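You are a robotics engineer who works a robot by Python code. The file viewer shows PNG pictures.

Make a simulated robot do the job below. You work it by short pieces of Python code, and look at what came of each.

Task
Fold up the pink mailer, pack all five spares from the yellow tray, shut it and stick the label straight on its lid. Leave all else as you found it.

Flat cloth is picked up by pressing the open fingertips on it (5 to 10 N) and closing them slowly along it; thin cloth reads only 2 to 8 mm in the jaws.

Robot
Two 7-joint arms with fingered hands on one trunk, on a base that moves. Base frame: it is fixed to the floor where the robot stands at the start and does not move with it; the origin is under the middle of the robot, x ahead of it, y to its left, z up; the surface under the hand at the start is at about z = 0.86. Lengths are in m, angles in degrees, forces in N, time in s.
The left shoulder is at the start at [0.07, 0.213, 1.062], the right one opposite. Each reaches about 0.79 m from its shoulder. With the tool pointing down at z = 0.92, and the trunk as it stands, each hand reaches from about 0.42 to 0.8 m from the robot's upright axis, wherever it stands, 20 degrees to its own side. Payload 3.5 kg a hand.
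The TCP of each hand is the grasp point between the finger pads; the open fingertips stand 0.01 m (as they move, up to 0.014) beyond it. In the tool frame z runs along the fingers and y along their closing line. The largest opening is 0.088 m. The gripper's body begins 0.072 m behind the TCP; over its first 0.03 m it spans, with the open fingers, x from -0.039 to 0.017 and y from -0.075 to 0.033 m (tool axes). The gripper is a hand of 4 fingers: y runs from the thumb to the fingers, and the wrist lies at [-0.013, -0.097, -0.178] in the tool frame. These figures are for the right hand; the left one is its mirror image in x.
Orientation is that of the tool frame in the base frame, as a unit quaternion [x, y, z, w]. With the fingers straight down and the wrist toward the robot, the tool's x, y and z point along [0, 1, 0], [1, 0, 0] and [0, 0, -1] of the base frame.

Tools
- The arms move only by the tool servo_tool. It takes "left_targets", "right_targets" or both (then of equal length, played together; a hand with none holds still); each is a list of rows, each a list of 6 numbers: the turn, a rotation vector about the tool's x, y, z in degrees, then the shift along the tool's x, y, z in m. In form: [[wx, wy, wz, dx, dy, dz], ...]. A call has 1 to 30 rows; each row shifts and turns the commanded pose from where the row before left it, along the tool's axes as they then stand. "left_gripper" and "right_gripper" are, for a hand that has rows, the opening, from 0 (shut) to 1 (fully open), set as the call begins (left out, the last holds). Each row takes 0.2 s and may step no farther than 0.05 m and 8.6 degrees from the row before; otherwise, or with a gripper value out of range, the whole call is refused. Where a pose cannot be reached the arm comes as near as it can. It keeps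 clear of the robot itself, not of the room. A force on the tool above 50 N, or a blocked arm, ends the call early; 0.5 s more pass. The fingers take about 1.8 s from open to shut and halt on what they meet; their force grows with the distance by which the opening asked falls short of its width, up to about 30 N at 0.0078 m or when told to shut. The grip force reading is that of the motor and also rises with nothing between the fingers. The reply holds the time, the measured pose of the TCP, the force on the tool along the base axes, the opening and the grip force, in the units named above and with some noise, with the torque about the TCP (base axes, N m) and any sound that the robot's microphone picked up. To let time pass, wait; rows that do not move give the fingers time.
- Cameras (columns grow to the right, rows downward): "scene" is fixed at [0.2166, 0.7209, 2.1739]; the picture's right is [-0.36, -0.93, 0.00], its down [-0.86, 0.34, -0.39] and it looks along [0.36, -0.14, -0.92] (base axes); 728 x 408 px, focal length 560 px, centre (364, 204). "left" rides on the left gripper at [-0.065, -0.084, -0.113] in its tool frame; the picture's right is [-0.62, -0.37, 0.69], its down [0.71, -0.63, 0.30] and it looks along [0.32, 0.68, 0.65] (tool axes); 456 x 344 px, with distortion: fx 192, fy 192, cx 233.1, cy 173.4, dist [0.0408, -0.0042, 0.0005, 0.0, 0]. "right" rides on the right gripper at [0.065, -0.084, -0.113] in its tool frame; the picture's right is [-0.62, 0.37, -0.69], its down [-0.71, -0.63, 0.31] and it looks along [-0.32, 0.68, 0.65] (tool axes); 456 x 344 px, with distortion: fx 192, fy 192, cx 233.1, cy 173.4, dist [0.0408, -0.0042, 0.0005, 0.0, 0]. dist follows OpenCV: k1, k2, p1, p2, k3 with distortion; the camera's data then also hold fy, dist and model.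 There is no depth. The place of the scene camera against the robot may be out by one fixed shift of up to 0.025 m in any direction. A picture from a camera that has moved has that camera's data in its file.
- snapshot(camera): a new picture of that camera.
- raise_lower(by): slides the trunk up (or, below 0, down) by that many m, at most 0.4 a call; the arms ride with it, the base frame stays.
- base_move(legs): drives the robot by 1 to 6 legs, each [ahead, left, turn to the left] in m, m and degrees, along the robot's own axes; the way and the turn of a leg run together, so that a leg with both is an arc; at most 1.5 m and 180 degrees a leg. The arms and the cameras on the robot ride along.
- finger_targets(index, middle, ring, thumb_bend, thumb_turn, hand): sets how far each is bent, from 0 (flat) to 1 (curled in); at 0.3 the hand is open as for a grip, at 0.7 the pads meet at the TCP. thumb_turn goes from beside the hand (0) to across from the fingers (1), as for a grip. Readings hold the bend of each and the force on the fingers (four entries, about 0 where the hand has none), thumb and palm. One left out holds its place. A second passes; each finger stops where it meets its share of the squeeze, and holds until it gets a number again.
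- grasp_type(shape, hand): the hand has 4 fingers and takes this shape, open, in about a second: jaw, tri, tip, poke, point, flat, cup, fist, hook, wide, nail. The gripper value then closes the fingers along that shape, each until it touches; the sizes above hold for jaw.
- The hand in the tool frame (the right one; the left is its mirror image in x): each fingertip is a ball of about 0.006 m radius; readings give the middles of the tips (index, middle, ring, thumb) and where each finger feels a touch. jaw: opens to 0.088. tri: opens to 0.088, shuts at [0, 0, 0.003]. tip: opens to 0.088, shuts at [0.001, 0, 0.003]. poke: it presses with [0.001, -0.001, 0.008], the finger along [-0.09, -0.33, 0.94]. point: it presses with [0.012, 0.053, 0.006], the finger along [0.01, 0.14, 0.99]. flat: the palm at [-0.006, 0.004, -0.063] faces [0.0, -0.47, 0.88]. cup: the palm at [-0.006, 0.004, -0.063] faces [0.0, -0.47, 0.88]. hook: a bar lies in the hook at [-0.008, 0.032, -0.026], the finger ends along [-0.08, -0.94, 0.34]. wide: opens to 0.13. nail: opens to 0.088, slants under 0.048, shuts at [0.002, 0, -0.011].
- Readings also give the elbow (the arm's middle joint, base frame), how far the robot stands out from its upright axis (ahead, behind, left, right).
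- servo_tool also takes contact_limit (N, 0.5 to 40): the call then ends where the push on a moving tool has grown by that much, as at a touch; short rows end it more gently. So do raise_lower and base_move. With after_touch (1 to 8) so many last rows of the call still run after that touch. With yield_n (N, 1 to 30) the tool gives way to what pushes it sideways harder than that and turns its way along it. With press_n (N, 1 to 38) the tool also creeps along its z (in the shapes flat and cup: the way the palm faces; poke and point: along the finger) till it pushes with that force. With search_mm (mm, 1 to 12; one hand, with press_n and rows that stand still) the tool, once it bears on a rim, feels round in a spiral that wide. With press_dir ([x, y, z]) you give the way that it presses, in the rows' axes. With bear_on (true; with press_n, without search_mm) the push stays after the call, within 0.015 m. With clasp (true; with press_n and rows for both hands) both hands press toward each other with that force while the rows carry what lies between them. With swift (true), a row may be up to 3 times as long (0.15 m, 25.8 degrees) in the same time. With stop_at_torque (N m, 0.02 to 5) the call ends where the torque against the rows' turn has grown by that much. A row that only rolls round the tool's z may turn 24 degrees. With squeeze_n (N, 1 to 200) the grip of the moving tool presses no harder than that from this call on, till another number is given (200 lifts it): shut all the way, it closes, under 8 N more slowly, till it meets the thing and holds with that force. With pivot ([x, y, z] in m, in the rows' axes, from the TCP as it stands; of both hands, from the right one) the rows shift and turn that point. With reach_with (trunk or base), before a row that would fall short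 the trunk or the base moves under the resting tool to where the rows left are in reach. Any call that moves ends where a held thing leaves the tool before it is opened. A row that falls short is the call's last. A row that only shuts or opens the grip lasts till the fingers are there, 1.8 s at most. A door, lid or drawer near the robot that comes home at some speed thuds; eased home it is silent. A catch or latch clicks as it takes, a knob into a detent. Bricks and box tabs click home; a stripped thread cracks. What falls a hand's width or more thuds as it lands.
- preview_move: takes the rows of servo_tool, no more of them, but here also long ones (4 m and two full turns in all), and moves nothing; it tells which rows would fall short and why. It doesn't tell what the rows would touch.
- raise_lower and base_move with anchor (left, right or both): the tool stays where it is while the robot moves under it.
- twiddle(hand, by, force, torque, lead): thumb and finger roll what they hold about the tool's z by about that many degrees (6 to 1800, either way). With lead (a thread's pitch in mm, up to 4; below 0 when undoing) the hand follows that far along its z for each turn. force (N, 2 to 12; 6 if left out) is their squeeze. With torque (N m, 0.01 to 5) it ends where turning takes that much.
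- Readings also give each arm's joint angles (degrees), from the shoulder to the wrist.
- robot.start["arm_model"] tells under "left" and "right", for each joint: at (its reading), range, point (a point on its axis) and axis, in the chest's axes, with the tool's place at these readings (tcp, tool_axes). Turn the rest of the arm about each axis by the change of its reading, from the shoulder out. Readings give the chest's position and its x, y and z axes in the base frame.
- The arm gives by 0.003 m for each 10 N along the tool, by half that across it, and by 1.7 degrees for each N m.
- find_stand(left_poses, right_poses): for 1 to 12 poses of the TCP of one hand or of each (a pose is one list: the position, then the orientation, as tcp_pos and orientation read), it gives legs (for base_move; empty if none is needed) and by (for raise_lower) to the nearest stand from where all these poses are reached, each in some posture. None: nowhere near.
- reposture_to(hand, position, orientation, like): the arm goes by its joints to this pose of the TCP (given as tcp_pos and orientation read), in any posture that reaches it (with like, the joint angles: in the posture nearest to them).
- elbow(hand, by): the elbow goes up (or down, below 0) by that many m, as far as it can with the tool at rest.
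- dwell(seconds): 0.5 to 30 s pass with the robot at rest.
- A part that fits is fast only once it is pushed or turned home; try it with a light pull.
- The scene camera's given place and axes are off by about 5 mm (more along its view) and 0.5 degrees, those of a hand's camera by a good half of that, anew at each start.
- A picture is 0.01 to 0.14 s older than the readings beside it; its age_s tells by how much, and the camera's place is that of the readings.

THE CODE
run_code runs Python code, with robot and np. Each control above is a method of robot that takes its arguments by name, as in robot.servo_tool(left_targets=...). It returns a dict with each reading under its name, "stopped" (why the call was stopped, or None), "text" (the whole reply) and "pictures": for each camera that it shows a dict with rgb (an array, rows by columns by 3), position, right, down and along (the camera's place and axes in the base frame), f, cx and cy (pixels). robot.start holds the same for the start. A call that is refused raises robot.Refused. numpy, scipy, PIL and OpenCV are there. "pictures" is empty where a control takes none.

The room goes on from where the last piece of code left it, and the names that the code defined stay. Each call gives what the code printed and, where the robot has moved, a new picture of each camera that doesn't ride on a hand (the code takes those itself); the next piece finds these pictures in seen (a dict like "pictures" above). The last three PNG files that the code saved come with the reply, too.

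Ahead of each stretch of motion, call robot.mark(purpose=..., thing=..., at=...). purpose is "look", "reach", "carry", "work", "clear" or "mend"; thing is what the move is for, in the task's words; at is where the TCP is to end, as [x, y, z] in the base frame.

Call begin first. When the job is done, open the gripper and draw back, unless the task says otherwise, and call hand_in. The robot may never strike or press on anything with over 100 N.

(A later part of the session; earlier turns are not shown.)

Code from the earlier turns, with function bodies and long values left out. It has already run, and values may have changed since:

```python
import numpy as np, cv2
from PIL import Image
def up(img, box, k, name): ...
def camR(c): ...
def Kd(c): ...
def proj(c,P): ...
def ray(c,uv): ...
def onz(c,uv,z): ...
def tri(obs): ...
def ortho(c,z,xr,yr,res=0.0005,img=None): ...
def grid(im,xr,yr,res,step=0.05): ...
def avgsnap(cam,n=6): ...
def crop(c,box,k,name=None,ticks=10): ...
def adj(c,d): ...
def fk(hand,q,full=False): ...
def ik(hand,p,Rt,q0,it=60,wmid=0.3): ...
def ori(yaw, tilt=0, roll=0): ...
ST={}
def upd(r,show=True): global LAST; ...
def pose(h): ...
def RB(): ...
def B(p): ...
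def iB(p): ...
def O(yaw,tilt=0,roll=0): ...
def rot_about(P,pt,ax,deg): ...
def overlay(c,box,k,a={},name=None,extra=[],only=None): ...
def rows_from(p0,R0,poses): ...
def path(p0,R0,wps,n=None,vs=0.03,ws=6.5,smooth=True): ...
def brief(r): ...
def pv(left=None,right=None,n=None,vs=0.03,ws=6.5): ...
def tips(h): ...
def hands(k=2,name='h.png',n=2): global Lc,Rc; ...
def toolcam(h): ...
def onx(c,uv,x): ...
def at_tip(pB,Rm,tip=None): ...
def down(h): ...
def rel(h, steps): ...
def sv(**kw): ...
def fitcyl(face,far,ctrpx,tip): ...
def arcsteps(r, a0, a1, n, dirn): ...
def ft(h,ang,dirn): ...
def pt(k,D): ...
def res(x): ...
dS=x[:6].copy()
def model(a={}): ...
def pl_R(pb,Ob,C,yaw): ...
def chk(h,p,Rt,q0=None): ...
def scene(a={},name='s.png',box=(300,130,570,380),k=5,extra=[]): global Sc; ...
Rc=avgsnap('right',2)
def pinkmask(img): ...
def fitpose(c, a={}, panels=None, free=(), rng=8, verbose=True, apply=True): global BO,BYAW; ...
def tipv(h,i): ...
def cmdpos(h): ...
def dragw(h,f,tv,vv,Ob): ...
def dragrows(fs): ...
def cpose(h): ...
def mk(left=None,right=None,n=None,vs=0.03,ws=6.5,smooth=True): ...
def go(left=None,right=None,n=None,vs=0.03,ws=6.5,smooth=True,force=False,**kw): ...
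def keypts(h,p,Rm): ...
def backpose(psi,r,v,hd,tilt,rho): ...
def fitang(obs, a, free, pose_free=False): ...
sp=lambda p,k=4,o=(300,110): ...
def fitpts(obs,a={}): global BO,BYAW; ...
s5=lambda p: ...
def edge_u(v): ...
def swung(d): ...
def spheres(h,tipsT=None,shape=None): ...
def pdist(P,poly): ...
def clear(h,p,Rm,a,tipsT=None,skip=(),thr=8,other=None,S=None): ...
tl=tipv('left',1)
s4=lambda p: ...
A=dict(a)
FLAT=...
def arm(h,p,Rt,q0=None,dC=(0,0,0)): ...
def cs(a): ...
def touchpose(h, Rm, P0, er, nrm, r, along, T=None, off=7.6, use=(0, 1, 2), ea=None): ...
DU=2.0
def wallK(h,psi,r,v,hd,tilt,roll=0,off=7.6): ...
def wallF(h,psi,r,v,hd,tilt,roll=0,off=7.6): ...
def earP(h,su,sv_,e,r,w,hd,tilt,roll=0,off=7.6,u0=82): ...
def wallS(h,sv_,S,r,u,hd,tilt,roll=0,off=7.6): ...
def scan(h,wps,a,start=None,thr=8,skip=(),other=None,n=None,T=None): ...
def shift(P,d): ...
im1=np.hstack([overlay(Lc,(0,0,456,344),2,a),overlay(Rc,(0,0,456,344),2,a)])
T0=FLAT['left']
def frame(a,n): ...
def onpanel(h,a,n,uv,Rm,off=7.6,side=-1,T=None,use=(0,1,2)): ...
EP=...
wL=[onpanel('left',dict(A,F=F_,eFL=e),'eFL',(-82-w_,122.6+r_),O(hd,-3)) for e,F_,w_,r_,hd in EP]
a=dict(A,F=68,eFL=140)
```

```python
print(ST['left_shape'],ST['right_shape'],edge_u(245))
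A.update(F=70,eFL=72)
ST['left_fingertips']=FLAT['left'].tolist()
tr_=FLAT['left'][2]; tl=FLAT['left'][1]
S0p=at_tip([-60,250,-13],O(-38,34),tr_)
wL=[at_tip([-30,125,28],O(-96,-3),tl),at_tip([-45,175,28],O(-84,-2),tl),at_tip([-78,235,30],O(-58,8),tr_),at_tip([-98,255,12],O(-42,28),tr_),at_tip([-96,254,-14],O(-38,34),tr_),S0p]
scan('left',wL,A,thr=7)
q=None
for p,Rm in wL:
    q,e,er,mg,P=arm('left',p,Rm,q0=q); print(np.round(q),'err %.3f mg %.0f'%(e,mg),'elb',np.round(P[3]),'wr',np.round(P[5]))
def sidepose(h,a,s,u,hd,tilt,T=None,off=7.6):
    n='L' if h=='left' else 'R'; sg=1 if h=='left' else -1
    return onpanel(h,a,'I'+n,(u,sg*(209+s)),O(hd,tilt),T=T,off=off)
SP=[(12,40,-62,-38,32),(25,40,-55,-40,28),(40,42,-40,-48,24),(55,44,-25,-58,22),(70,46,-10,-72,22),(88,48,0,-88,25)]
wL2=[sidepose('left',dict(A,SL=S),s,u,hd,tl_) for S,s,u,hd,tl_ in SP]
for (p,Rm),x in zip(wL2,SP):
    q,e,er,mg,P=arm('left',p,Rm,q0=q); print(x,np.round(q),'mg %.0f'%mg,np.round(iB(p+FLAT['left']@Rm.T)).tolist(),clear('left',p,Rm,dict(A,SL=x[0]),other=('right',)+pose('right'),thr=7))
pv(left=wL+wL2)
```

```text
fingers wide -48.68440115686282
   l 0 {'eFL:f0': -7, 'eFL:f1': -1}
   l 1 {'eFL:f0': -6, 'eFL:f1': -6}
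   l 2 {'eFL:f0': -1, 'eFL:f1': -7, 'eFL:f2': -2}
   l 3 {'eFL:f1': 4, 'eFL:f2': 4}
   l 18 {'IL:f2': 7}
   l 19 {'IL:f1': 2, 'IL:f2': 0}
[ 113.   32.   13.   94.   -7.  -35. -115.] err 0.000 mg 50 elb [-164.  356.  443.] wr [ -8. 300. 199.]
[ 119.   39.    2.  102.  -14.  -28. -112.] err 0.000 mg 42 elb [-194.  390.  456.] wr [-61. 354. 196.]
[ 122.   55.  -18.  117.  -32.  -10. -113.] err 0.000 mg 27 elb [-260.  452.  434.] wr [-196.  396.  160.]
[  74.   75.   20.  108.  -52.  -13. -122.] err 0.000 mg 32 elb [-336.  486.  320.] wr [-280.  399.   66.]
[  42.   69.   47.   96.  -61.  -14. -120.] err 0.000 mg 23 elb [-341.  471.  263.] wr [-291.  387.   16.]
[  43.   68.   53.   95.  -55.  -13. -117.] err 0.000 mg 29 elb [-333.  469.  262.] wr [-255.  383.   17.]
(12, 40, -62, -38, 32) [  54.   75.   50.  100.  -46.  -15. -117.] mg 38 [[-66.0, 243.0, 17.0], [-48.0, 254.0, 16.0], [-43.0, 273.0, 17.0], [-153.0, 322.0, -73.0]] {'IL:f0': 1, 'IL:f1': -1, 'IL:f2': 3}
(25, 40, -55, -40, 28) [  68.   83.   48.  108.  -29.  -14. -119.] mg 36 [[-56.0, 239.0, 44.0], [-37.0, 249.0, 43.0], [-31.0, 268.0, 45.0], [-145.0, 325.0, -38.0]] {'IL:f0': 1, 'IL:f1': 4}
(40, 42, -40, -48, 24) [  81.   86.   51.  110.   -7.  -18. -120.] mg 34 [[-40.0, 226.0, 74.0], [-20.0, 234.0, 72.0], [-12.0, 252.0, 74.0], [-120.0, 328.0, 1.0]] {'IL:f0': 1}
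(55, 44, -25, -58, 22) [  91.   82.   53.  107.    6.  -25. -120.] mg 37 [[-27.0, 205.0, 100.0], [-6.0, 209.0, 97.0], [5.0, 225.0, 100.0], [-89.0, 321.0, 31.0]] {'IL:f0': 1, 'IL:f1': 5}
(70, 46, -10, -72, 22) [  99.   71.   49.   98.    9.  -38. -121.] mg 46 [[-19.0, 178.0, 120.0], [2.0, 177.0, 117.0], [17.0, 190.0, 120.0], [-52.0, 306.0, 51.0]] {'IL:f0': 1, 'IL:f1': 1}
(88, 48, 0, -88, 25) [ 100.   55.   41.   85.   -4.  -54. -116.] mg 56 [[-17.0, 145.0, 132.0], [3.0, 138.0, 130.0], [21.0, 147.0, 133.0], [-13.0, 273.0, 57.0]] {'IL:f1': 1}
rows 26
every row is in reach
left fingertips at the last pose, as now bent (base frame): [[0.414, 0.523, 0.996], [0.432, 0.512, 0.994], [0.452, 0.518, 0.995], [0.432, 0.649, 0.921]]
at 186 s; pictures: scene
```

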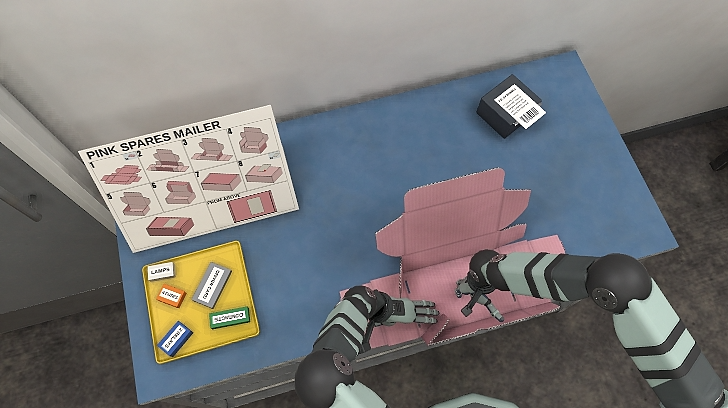

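```python
robot.mark(purpose='reach',thing='pink mailer left side wall',at=[float(x) for x in S0p[0]])
go(left=wL,n=19)
print(np.round(tips('left')),np.round(tips('right')))
a=dict(A)
scene(a); hands()
Image.fromarray(np.hstack([overlay(Lc,(0,0,456,344),2,a),overlay(Rc,(0,0,456,344),2,a)])).save('h.png')
```

```text
t 190.4 stopped: None
  left B [-120.7  263.9  -76.1] F(box) [-0.1 -0.4  0.1] w 0.1328 g 0.1 ff [0.0, 0.0, 0.1, 0.0, 0.0, 0.0] q [ 153.  119.  -25.  100.   -7.  -22. -141.]
  right B [-58.2 -21.9  45.2] F(box) [-5.5 -1.9 19.5] w 0.1296 g 0.0 ff [0.0, 19.7, 0.1, 0.0, 0.0, 0.0] q [118. -15.  27.  88.  21. -34.  -8.]
  > left joints allow a turn about the tool's z of: [30.0, -140.0]
[[ -83.  222.  -14.]
 [ -64.  231.  -14.]
 [ -59.  249.  -14.]
 [-167.  299. -107.]] [[ -6.   8.   5.]
 [  1.  -6.   5.]
 [  7. -17.   7.]
 [-96. -39. 103.]]
at 190 s; pictures: scene, s.png, h.png
```

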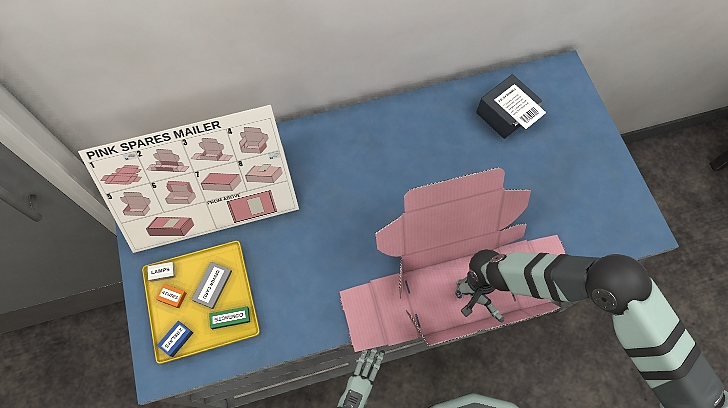

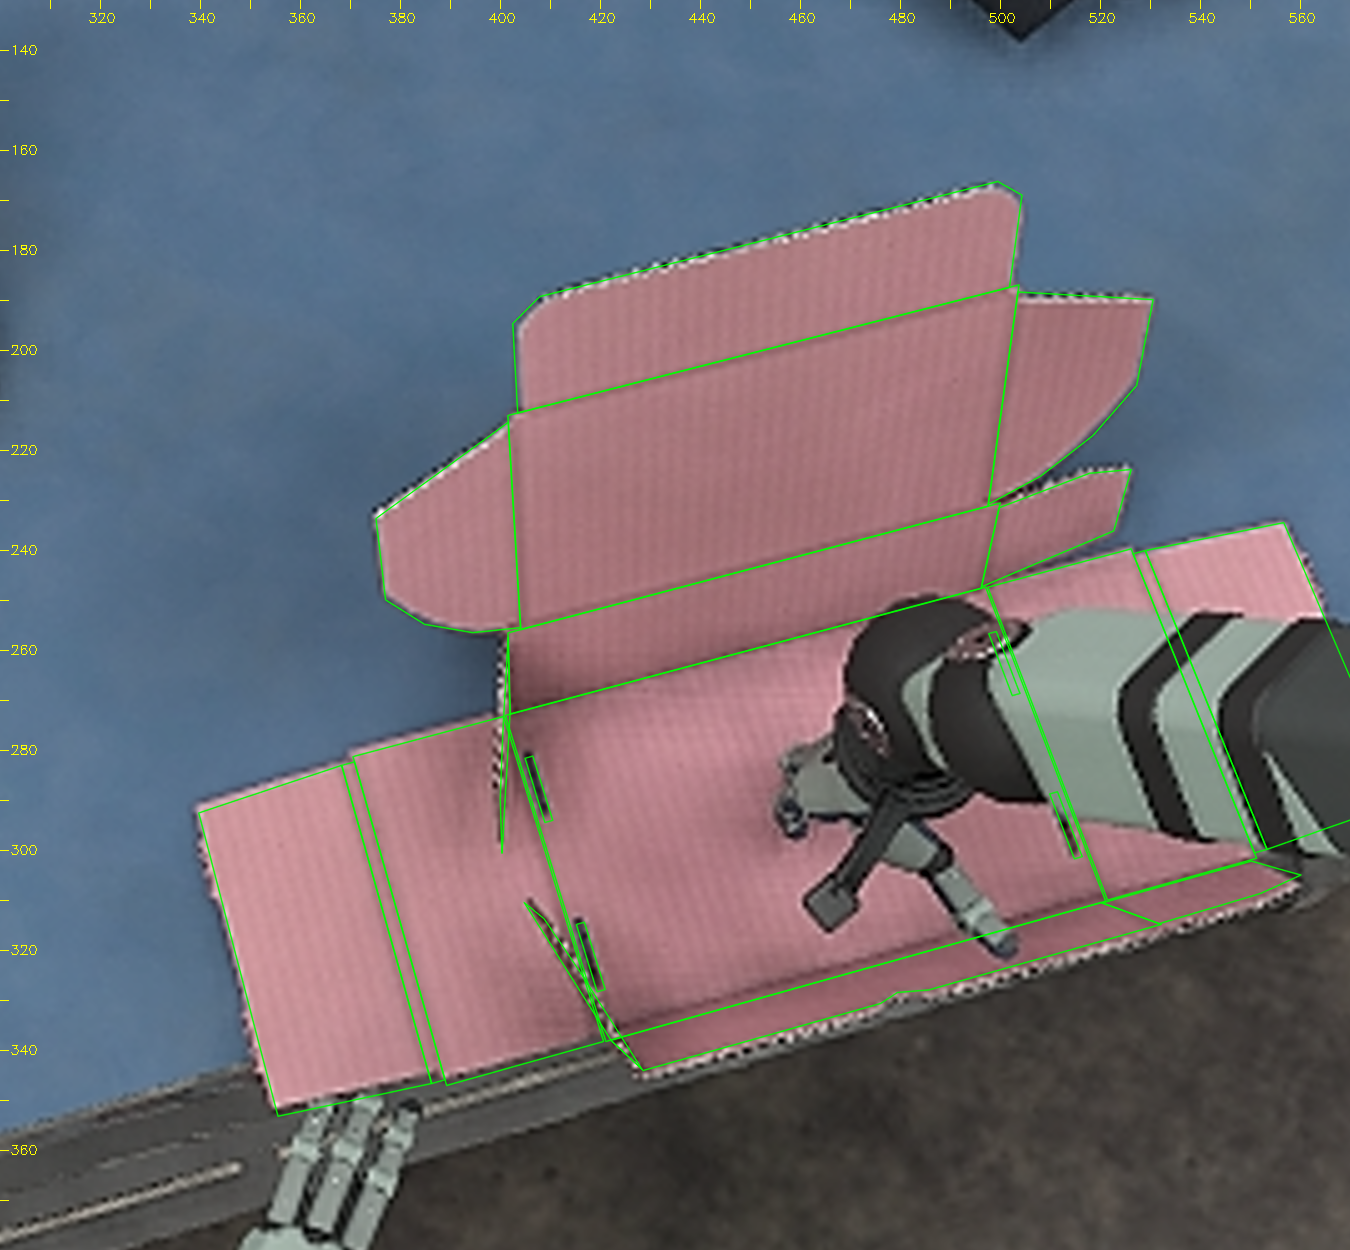

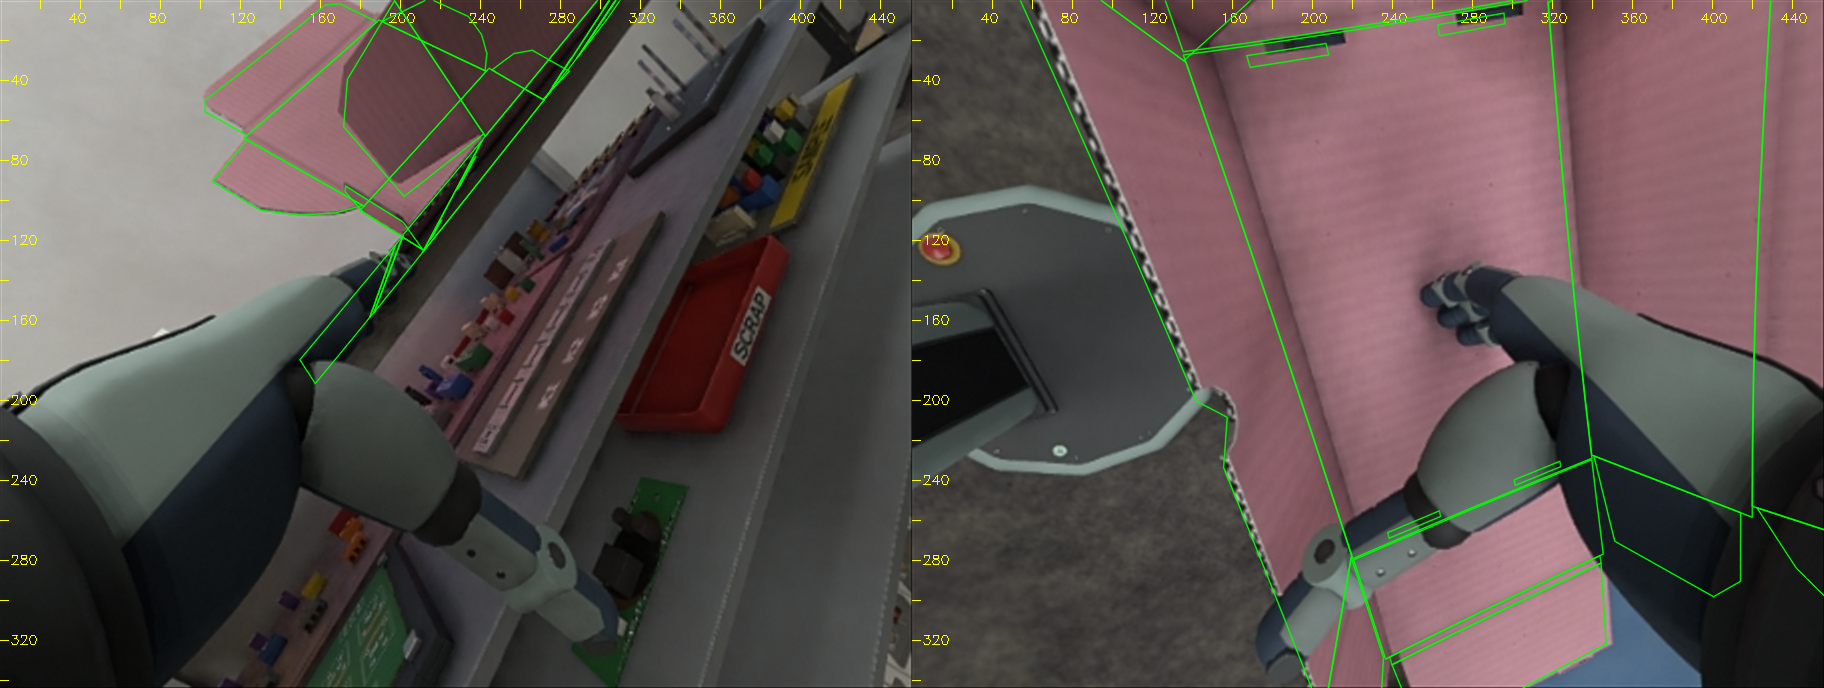

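```python
A.update(F=68)
trw=np.array([-0.0089,0.0713,-0.0117])
wR=[at_tip([-6,-12,14],O(20,-43),trw),at_tip([-20,-40,12],O(0,-32),trw)]
scan('right',wR,A,thr=8,skip=('base',))
robot.mark(purpose='reach',thing='pink mailer base and front wall',at=[float(x) for x in wR[-1][0]])
go(right=wR,n=6)
robot.mark(purpose='work',thing='pink mailer base (hold it down)',at=[float(x) for x in wR[-1][0]-[0,0,0.007]])
sv(right_targets=[[0]*6]*2,press_n=20,press_dir=down('right'),bear_on=True)
print(np.round(tips('right')))
robot.mark(purpose='work',thing='pink mailer front wall (keep it upright)',at=[float(x) for x in pose('right')[0]])
r=upd(robot.finger_targets(thumb_bend=0.64,hand='right'),False); brief(r)
print(np.round(tips('right')),ST['right_bend'],ST['right_fingertips'],ST.get('right_touch'))
a=dict(A,F=85)
scene(a); hands()
Image.fromarray(np.hstack([overlay(Lc,(0,0,456,344),2,a),overlay(Rc,(0,0,456,344),2,a)])).save('h.png')
```

```text
t 192.0 stopped: None
  left B [-118.8  264.5  -75.1] F(box) [0.1 0.1 0. ] w 0.1328 g 0.1 ff [0.0, 0.0, 0.0, 0.1, 0.0, 0.0] q [ 153.  118.  -25.  100.   -7.  -22. -141.]
  right B [-86.4 -31.7  40.7] F(box) [0.6 1.  0. ] w 0.1295 g 0.0 ff [0.1, 0.1, 0.0, 0.0, 0.0, 0.0] q [121.  -8.  32. 107.  26. -12.  18.]
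  > right joints allow a turn about the tool's z of: [30.0, -140.0]
t 192.9 stopped: None
  left B [-120.3  263.9  -75.5] F(box) [-0.4 -0.1 -0.3] w 0.1328 g 0.1 ff [0.1, 0.0, 0.1, 0.0, 0.0, 0.1] q [ 153.  118.  -25.  100.   -7.  -22. -141.]
  right B [-82.5 -31.9  33.4] F(box) [-0.8 -0.9 11.7] w 0.1295 g 0.1 ff [0.1, 11.8, 0.1, 0.1, 0.0, 0.0] q [120.  -9.  32. 107.  26. -10.  18.]
  > right joints allow a turn about the tool's z of: [30.0, -130.0]
[[ -16.  -27.    5.]
 [ -18.  -41.    7.]
 [ -16.  -55.    7.]
 [-134.  -32.   82.]]
t 194.2 stopped: None
  left B [-121.   265.1  -75.3] F(box) [-0.1 -0.8  0.5] w 0.1328 g 0.1 ff [0.0, 0.1, 0.0, 0.0, 0.0, 0.0] q [ 153.  118.  -25.  100.   -7.  -22. -141.]
  right B [-85.8 -31.5  34.9] F(box) [-0.8  0.5 15.5] w 0.0683 g 6.2 ff [0.0, 6.0, 0.1, 0.0, 7.2, 0.1] q [120.  -9.  32. 107.  26. -10.  19.]
[[-20. -27.   8.]
 [-19. -41.   6.]
 [-19. -55.   9.]
 [-95. -41.  39.]] [0.13, 0.15, 0.12, 0.83, 1.0] [[0.0045, 0.0697, -0.0117], [-0.0092, 0.0715, -0.0106], [-0.0232, 0.0705, -0.0135], [-0.0099, -0.0099, 0.0018]] [None, [-0.0089, 0.074, -0.0061], None, [-0.0054, -0.0103, -0.0389]]
at 194 s; pictures: scene, s.png, h.png
```

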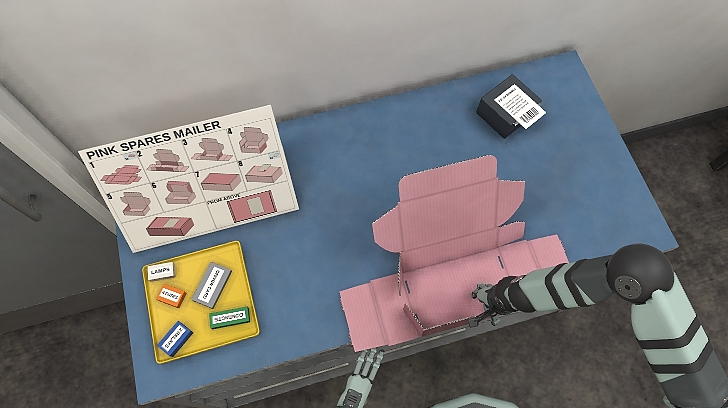

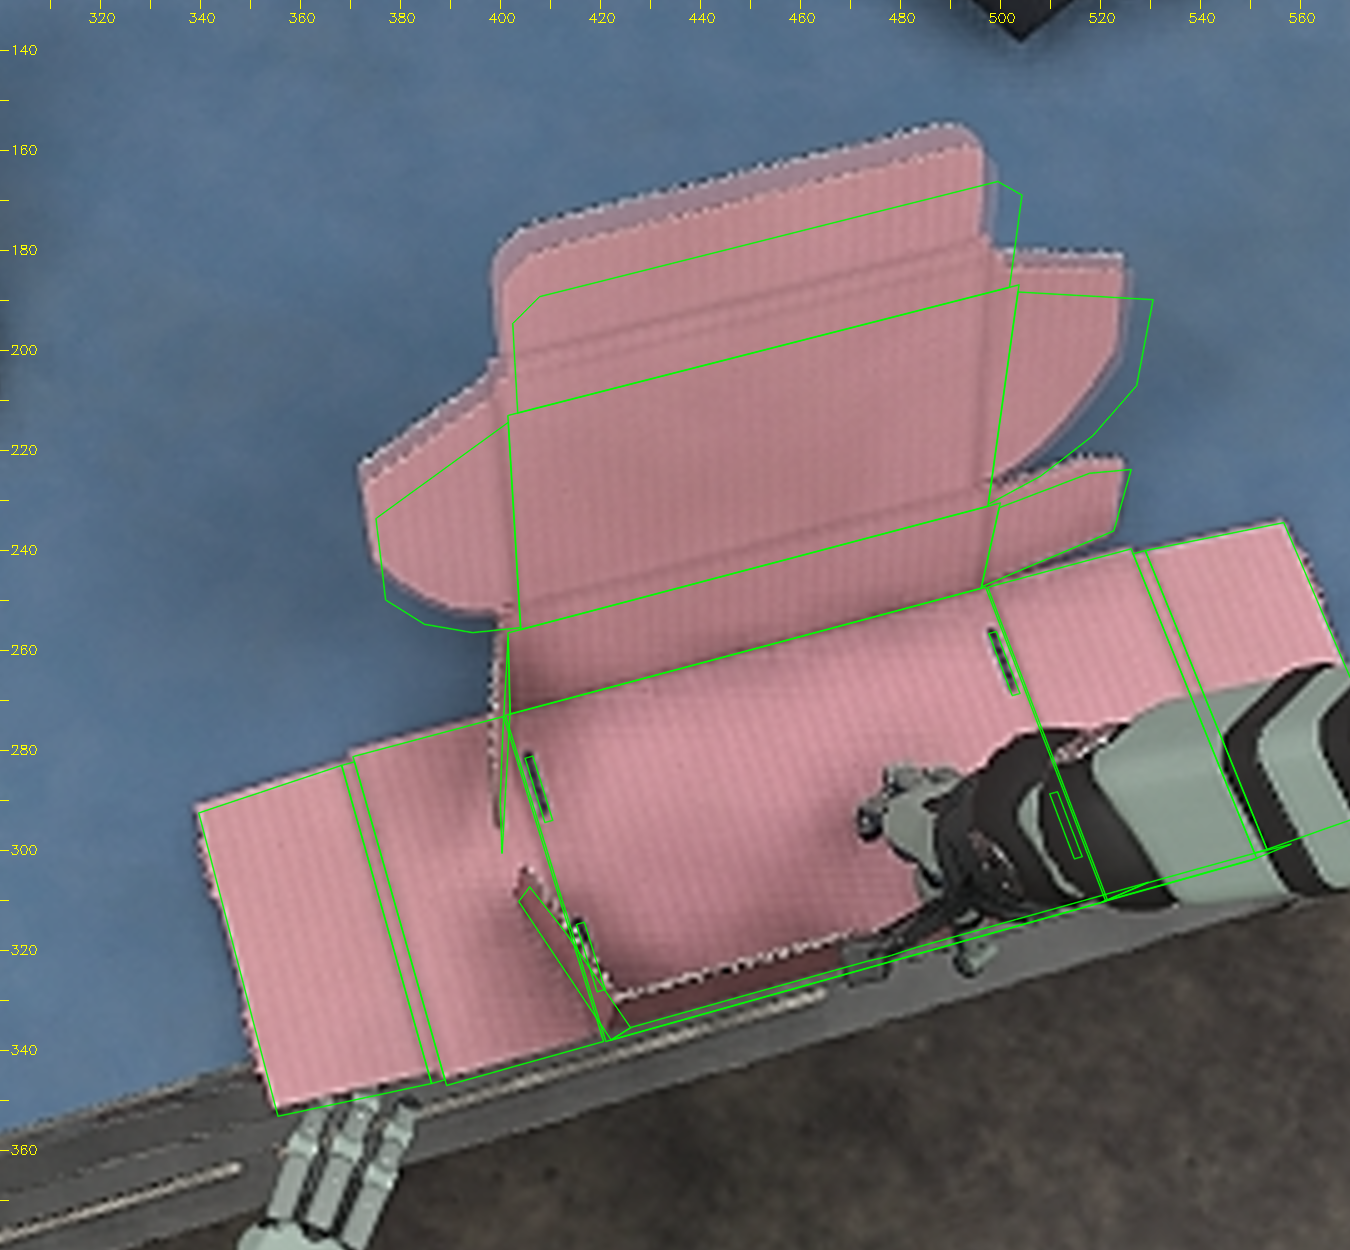

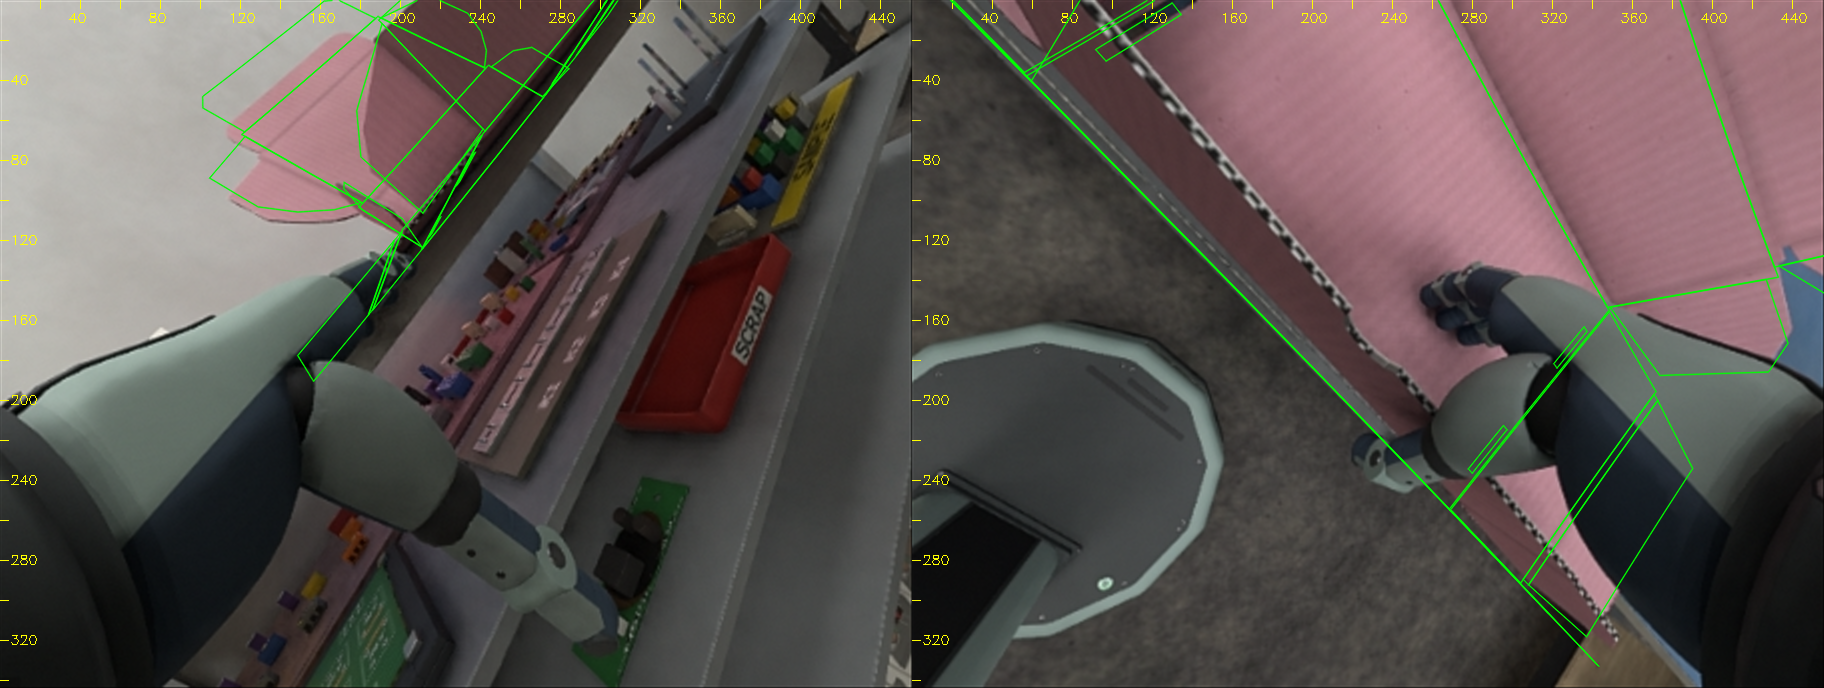

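```python
cs_=[adj(robot.snapshot(camera='scene')['pictures']['scene'],dS) for i in range(3)]
a=dict(A,F=96,K=67)
Image.fromarray(np.hstack([overlay(c,(340,130,560,360),3,a) for c in cs_])).save('s.png')
r=robot.snapshot(camera='left'); print(r['text'][:1500])
hands()
Image.fromarray(np.hstack([overlay(Lc,(0,0,456,344),2,a),overlay(Rc,(0,0,456,344),2,a)])).save('h.png')
Image.fromarray(crop(Lc,(80,0,320,180),6)).save('l.png')
```

```text
taken
at 194 s; pictures: s.png, h.png, l.png
```

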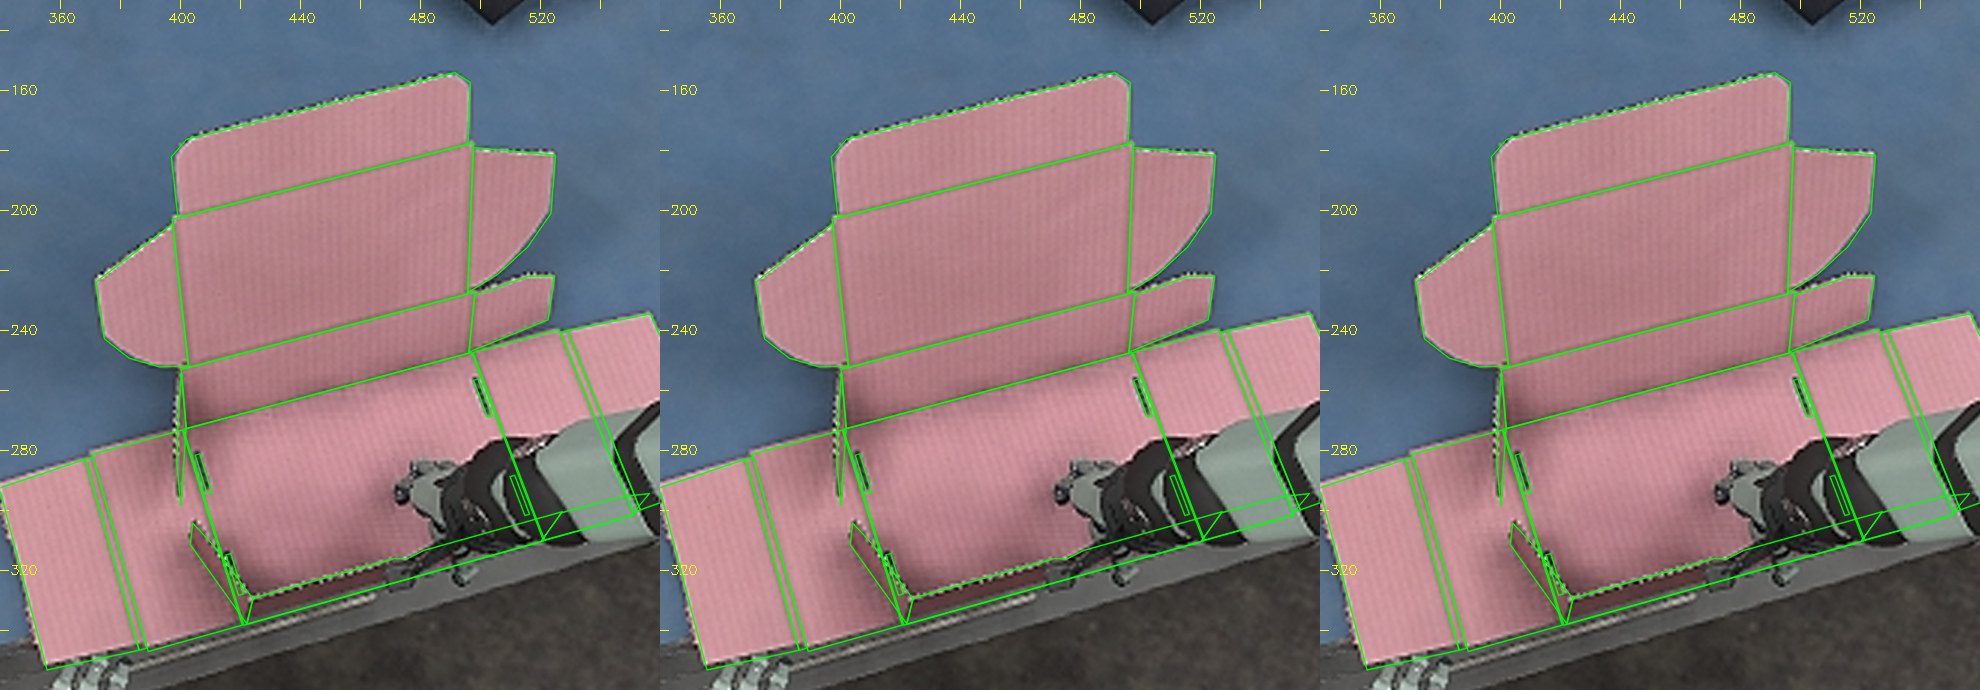

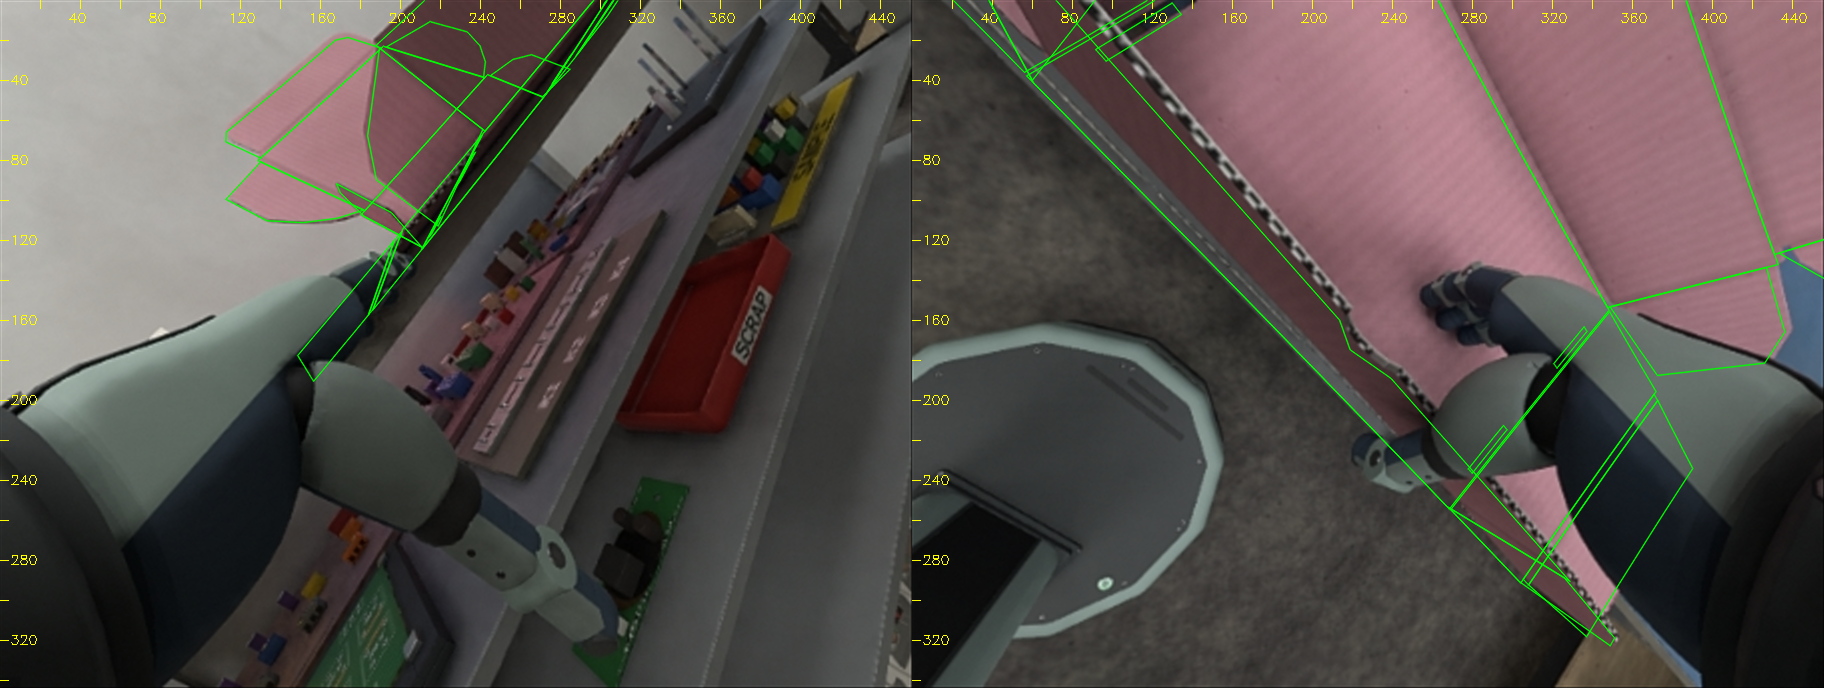

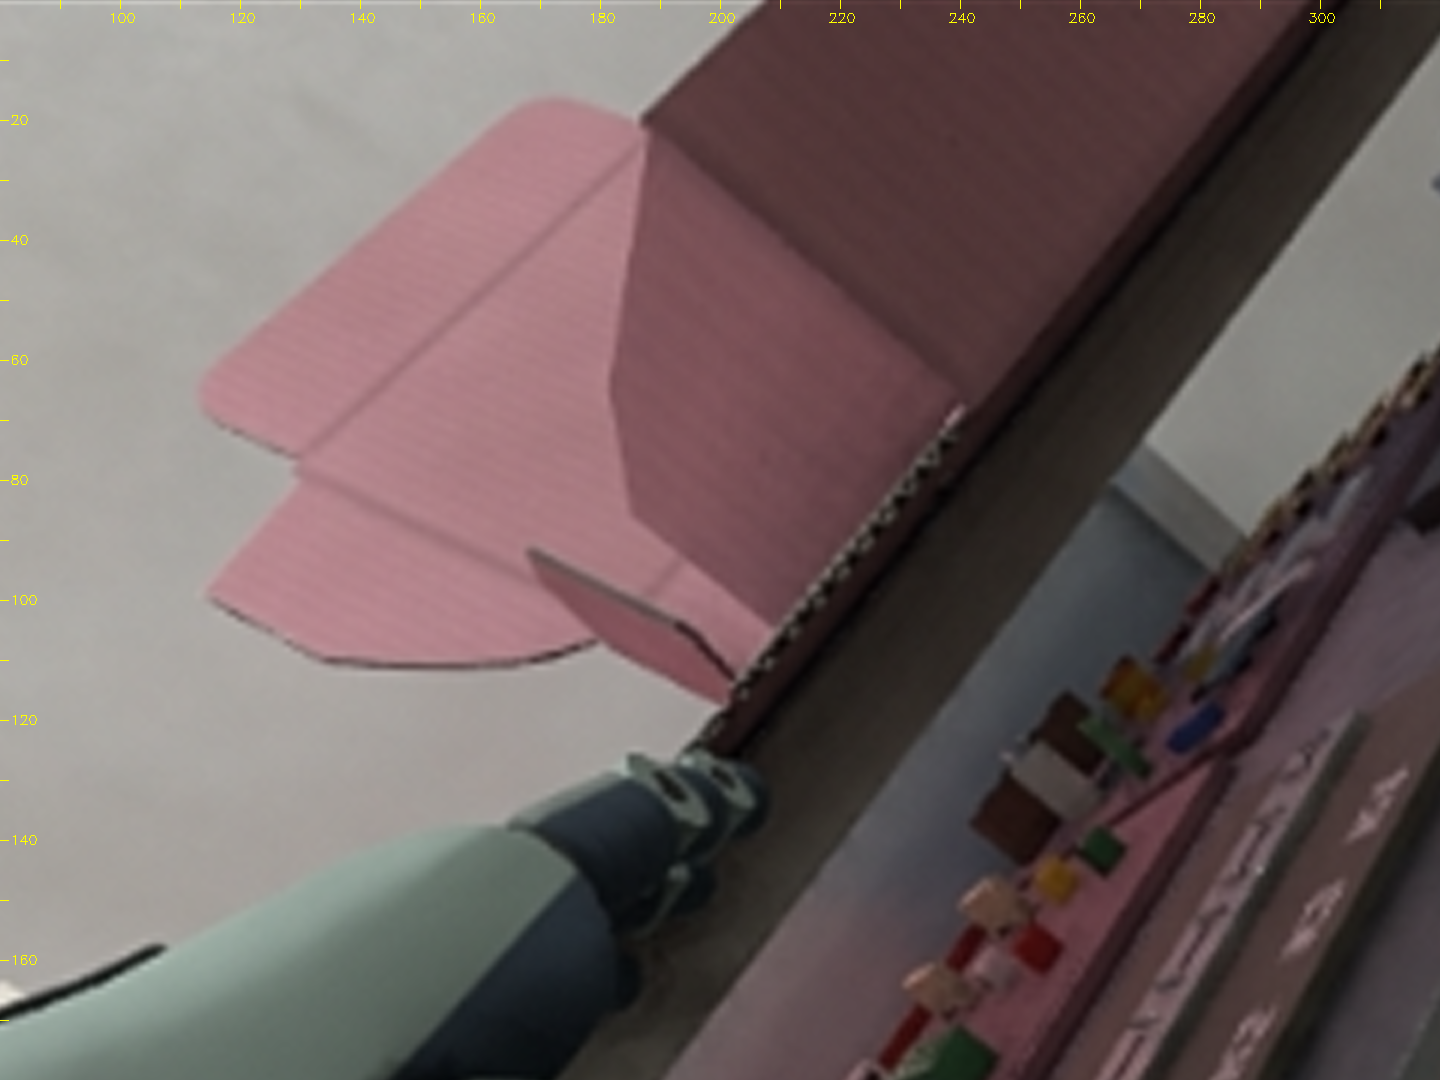

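```python
A.update(K=67,F=92)
robot.mark(purpose='mend',thing='pink mailer base and front wall (firm the hold)',at=[float(x) for x in pose('right')[0]])
sv(right_targets=[[1.5,0,0,0,0,0],[1.5,0,0,0,0,0],[0]*6,[0]*6],pivot=[float(x) for x in tipv('right',1)],press_n=22,press_dir=down('right'),bear_on=True)
print(np.round(tips('right')),ST.get('right_touch'))
def earpt(K_,r_,h_,e=70):
    Rp,t=frame(dict(A,K=K_,eKL=e),'eKL'); return Rp@np.array([83+h_,122.6+r_,0])+t+[DU,0,0]
Ro=O(-72,16); ringc=FLAT['left'][2]+np.array([0,-0.012*0.79,-0.012*0.61])   # ring finger axis, 12 mm behind its tip
for K_ in (67,75,83,91): print(K_,np.round(earpt(K_,62,61)))
wL=[at_tip([-98,250,-13],O(-38,34),tr_),at_tip([-98,245,20],O(-42,28),tr_),at_tip([-40,200,80],O(-60,18),tr_),at_tip(earpt(67,62,61)+[0,0,16],Ro,ringc)]
wL2=[at_tip(earpt(K_,62,61)+[0,0,7],Ro,ringc) for K_ in (67,75,83,91)]
ST['left_fingertips']=FLAT['left'].tolist()
scan('left',wL,A,thr=7,other=('right',)+pose('right'))
for (p,Rm),K_ in zip(wL2,(67,75,83,91)): print(K_,np.round(iB(p+FLAT['left']@Rm.T)).tolist(),clear('left',p,Rm,dict(A,K=K_),thr=7))
pv(left=wL+wL2)
a=dict(A); scene(a)
```

```text
t 195.4 stopped: None
  left B [-120.8  263.7  -75.2] F(box) [0.  0.  0.3] w 0.1328 g 0.0 ff [0.1, 0.0, 0.0, 0.0, 0.0, 0.1] q [ 153.  118.  -25.  100.   -7.  -22. -141.]
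  right B [-83.4 -32.3  33.8] F(box) [-5.9 -0.2 22.3] w 0.0671 g 13.3 ff [0.8, 19.2, 0.1, 0.1, 6.7, 0.0] q [120.  -8.  32. 105.  26. -13.  17.]
  > right joints allow a turn about the tool's z of: [30.0, -120.0]
[[-19. -28.   5.]
 [-19. -42.   5.]
 [-17. -56.   6.]
 [-92. -41.  37.]] [[0.0086, 0.0756, -0.0096], [-0.009, 0.0727, -0.0057], None, [-0.0044, -0.0137, -0.0368]]
67 [ 54. 144.  80.]
75 [ 43. 144.  75.]
83 [ 33. 144.  69.]
91 [ 24. 144.  61.]
   l 0 {'IL:f2': 6}
   l 13 {'eKL:f2': 4}
   l 14 {'eKL:f2': 7}
67 [[22.0, 121.0, 83.0], [43.0, 121.0, 79.0], [58.0, 133.0, 83.0], [-13.0, 255.0, 28.0]] {'eKL:f2': 0}
75 [[11.0, 121.0, 78.0], [32.0, 121.0, 75.0], [47.0, 133.0, 78.0], [-24.0, 255.0, 23.0]] {'eKL:f2': -1}
83 [[1.0, 121.0, 72.0], [22.0, 121.0, 68.0], [37.0, 133.0, 72.0], [-34.0, 255.0, 17.0]] {'eKL:f2': -1}
91 [[-8.0, 121.0, 64.0], [12.0, 121.0, 61.0], [28.0, 133.0, 64.0], [-43.0, 255.0, 9.0]] {'eFL:f0': 6, 'eKL:f2': -2, 'IL:th': 2, 'bench:th': 5}
rows 13
left hand would fall short: row 7, 8, 9, 10, 11 (row 7: joint 1 at its end (1 is at the shoulder); short by 0.003 m and 1.0 degrees; another posture of the arm reaches the last pose; with reach_with the robot looks for a place from which the rows are in reach)
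left fingertips at the last pose, as now bent (base frame): [[0.419, 0.499, 0.926], [0.44, 0.494, 0.924], [0.457, 0.506, 0.926], [0.4, 0.635, 0.872]]
at 195 s; pictures: scene, s.png
```

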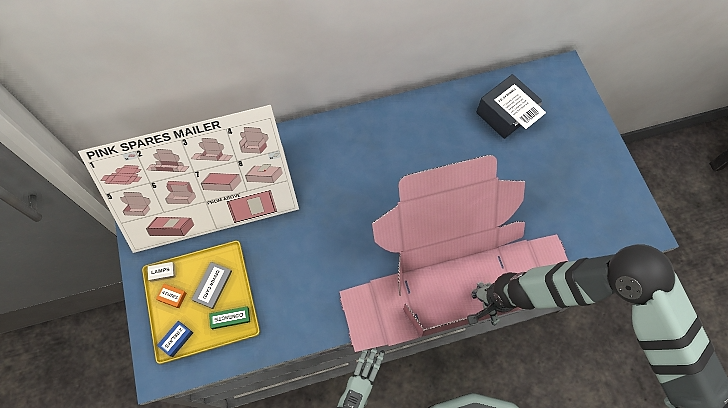

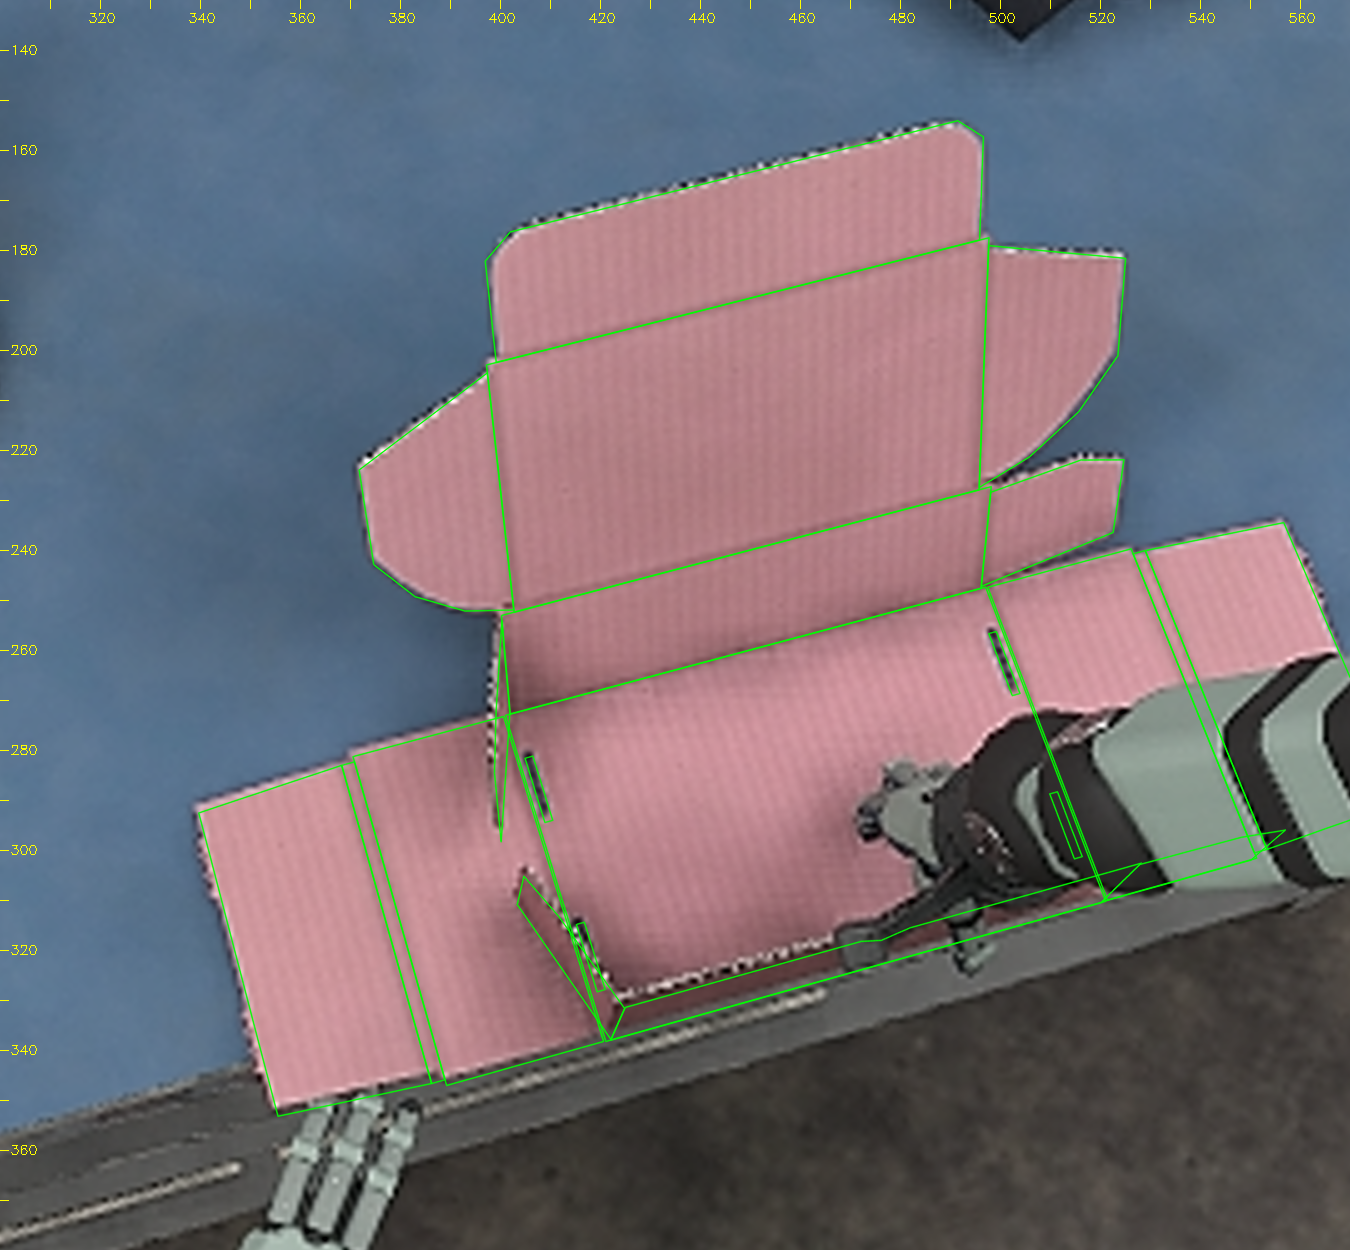

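```python
print(iB(ST['left_elbow']))
SP=[(12,40,-62,-38,32),(25,40,-55,-40,28),(40,42,-40,-48,24),(55,44,-25,-58,22),(70,46,-10,-72,22),(88,48,0,-88,25)]
wLs=[sidepose('left',dict(A,SL=S),s,u,hd,tl_) for S,s,u,hd,tl_ in SP]
pv(left=wLs)
for n in (13,18,24): pv(left=wL+wL2,n=n)
```

```text
[-453.664   457.2069  222.3   ]
rows 12
left hand would fall short: row 6, 7, 8, 9, 10, 11, 12 (row 6: joint 1 at its end (1 is at the shoulder); short by 0.005 m and 1.0 degrees; another posture of the arm reaches the last pose; with reach_with the robot looks for a place from which the rows are in reach)
left fingertips at the last pose, as now bent (base frame): [[0.413, 0.524, 0.995], [0.432, 0.513, 0.994], [0.451, 0.519, 0.995], [0.431, 0.65, 0.92]]
rows 13
left hand would fall short: row 7, 8, 9, 10, 11 (row 7: joint 1 at its end (1 is at the shoulder); short by 0.003 m and 1.0 degrees; another posture of the arm reaches the last pose; with reach_with the robot looks for a place from which the rows are in reach)
left fingertips at the last pose, as now bent (base frame): [[0.419, 0.499, 0.926], [0.44, 0.494, 0.924], [0.457, 0.506, 0.926], [0.4, 0.635, 0.872]]
rows 18
left hand would fall short: row 10, 11, 12, 13, 14, 15, 16 (row 10: joint 1 at its end (1 is at the shoulder); short by 0.009 m and 1.0 degrees; another posture of the arm reaches the last pose; with reach_with the robot looks for a place from which the rows are in reach)
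left fingertips at the last pose, as now bent (base frame): [[0.419, 0.499, 0.927], [0.44, 0.494, 0.924], [0.457, 0.506, 0.926], [0.4, 0.635, 0.872]]
rows 24
left hand would fall short: row 13, 14, 15, 16, 17, 18, 19, 20, 21 (row 13: joint 1 at its end (1 is at the shoulder); short by 0.004 m and 0.0 degrees; another posture of the arm reaches the last pose; with reach_with the robot looks for a place from which the rows are in reach)
left fingertips at the last pose, as now bent (base frame): [[0.419, 0.499, 0.927], [0.44, 0.494, 0.924], [0.457, 0.505, 0.926], [0.4, 0.635, 0.872]]
at 195 s; pictures: scene
```

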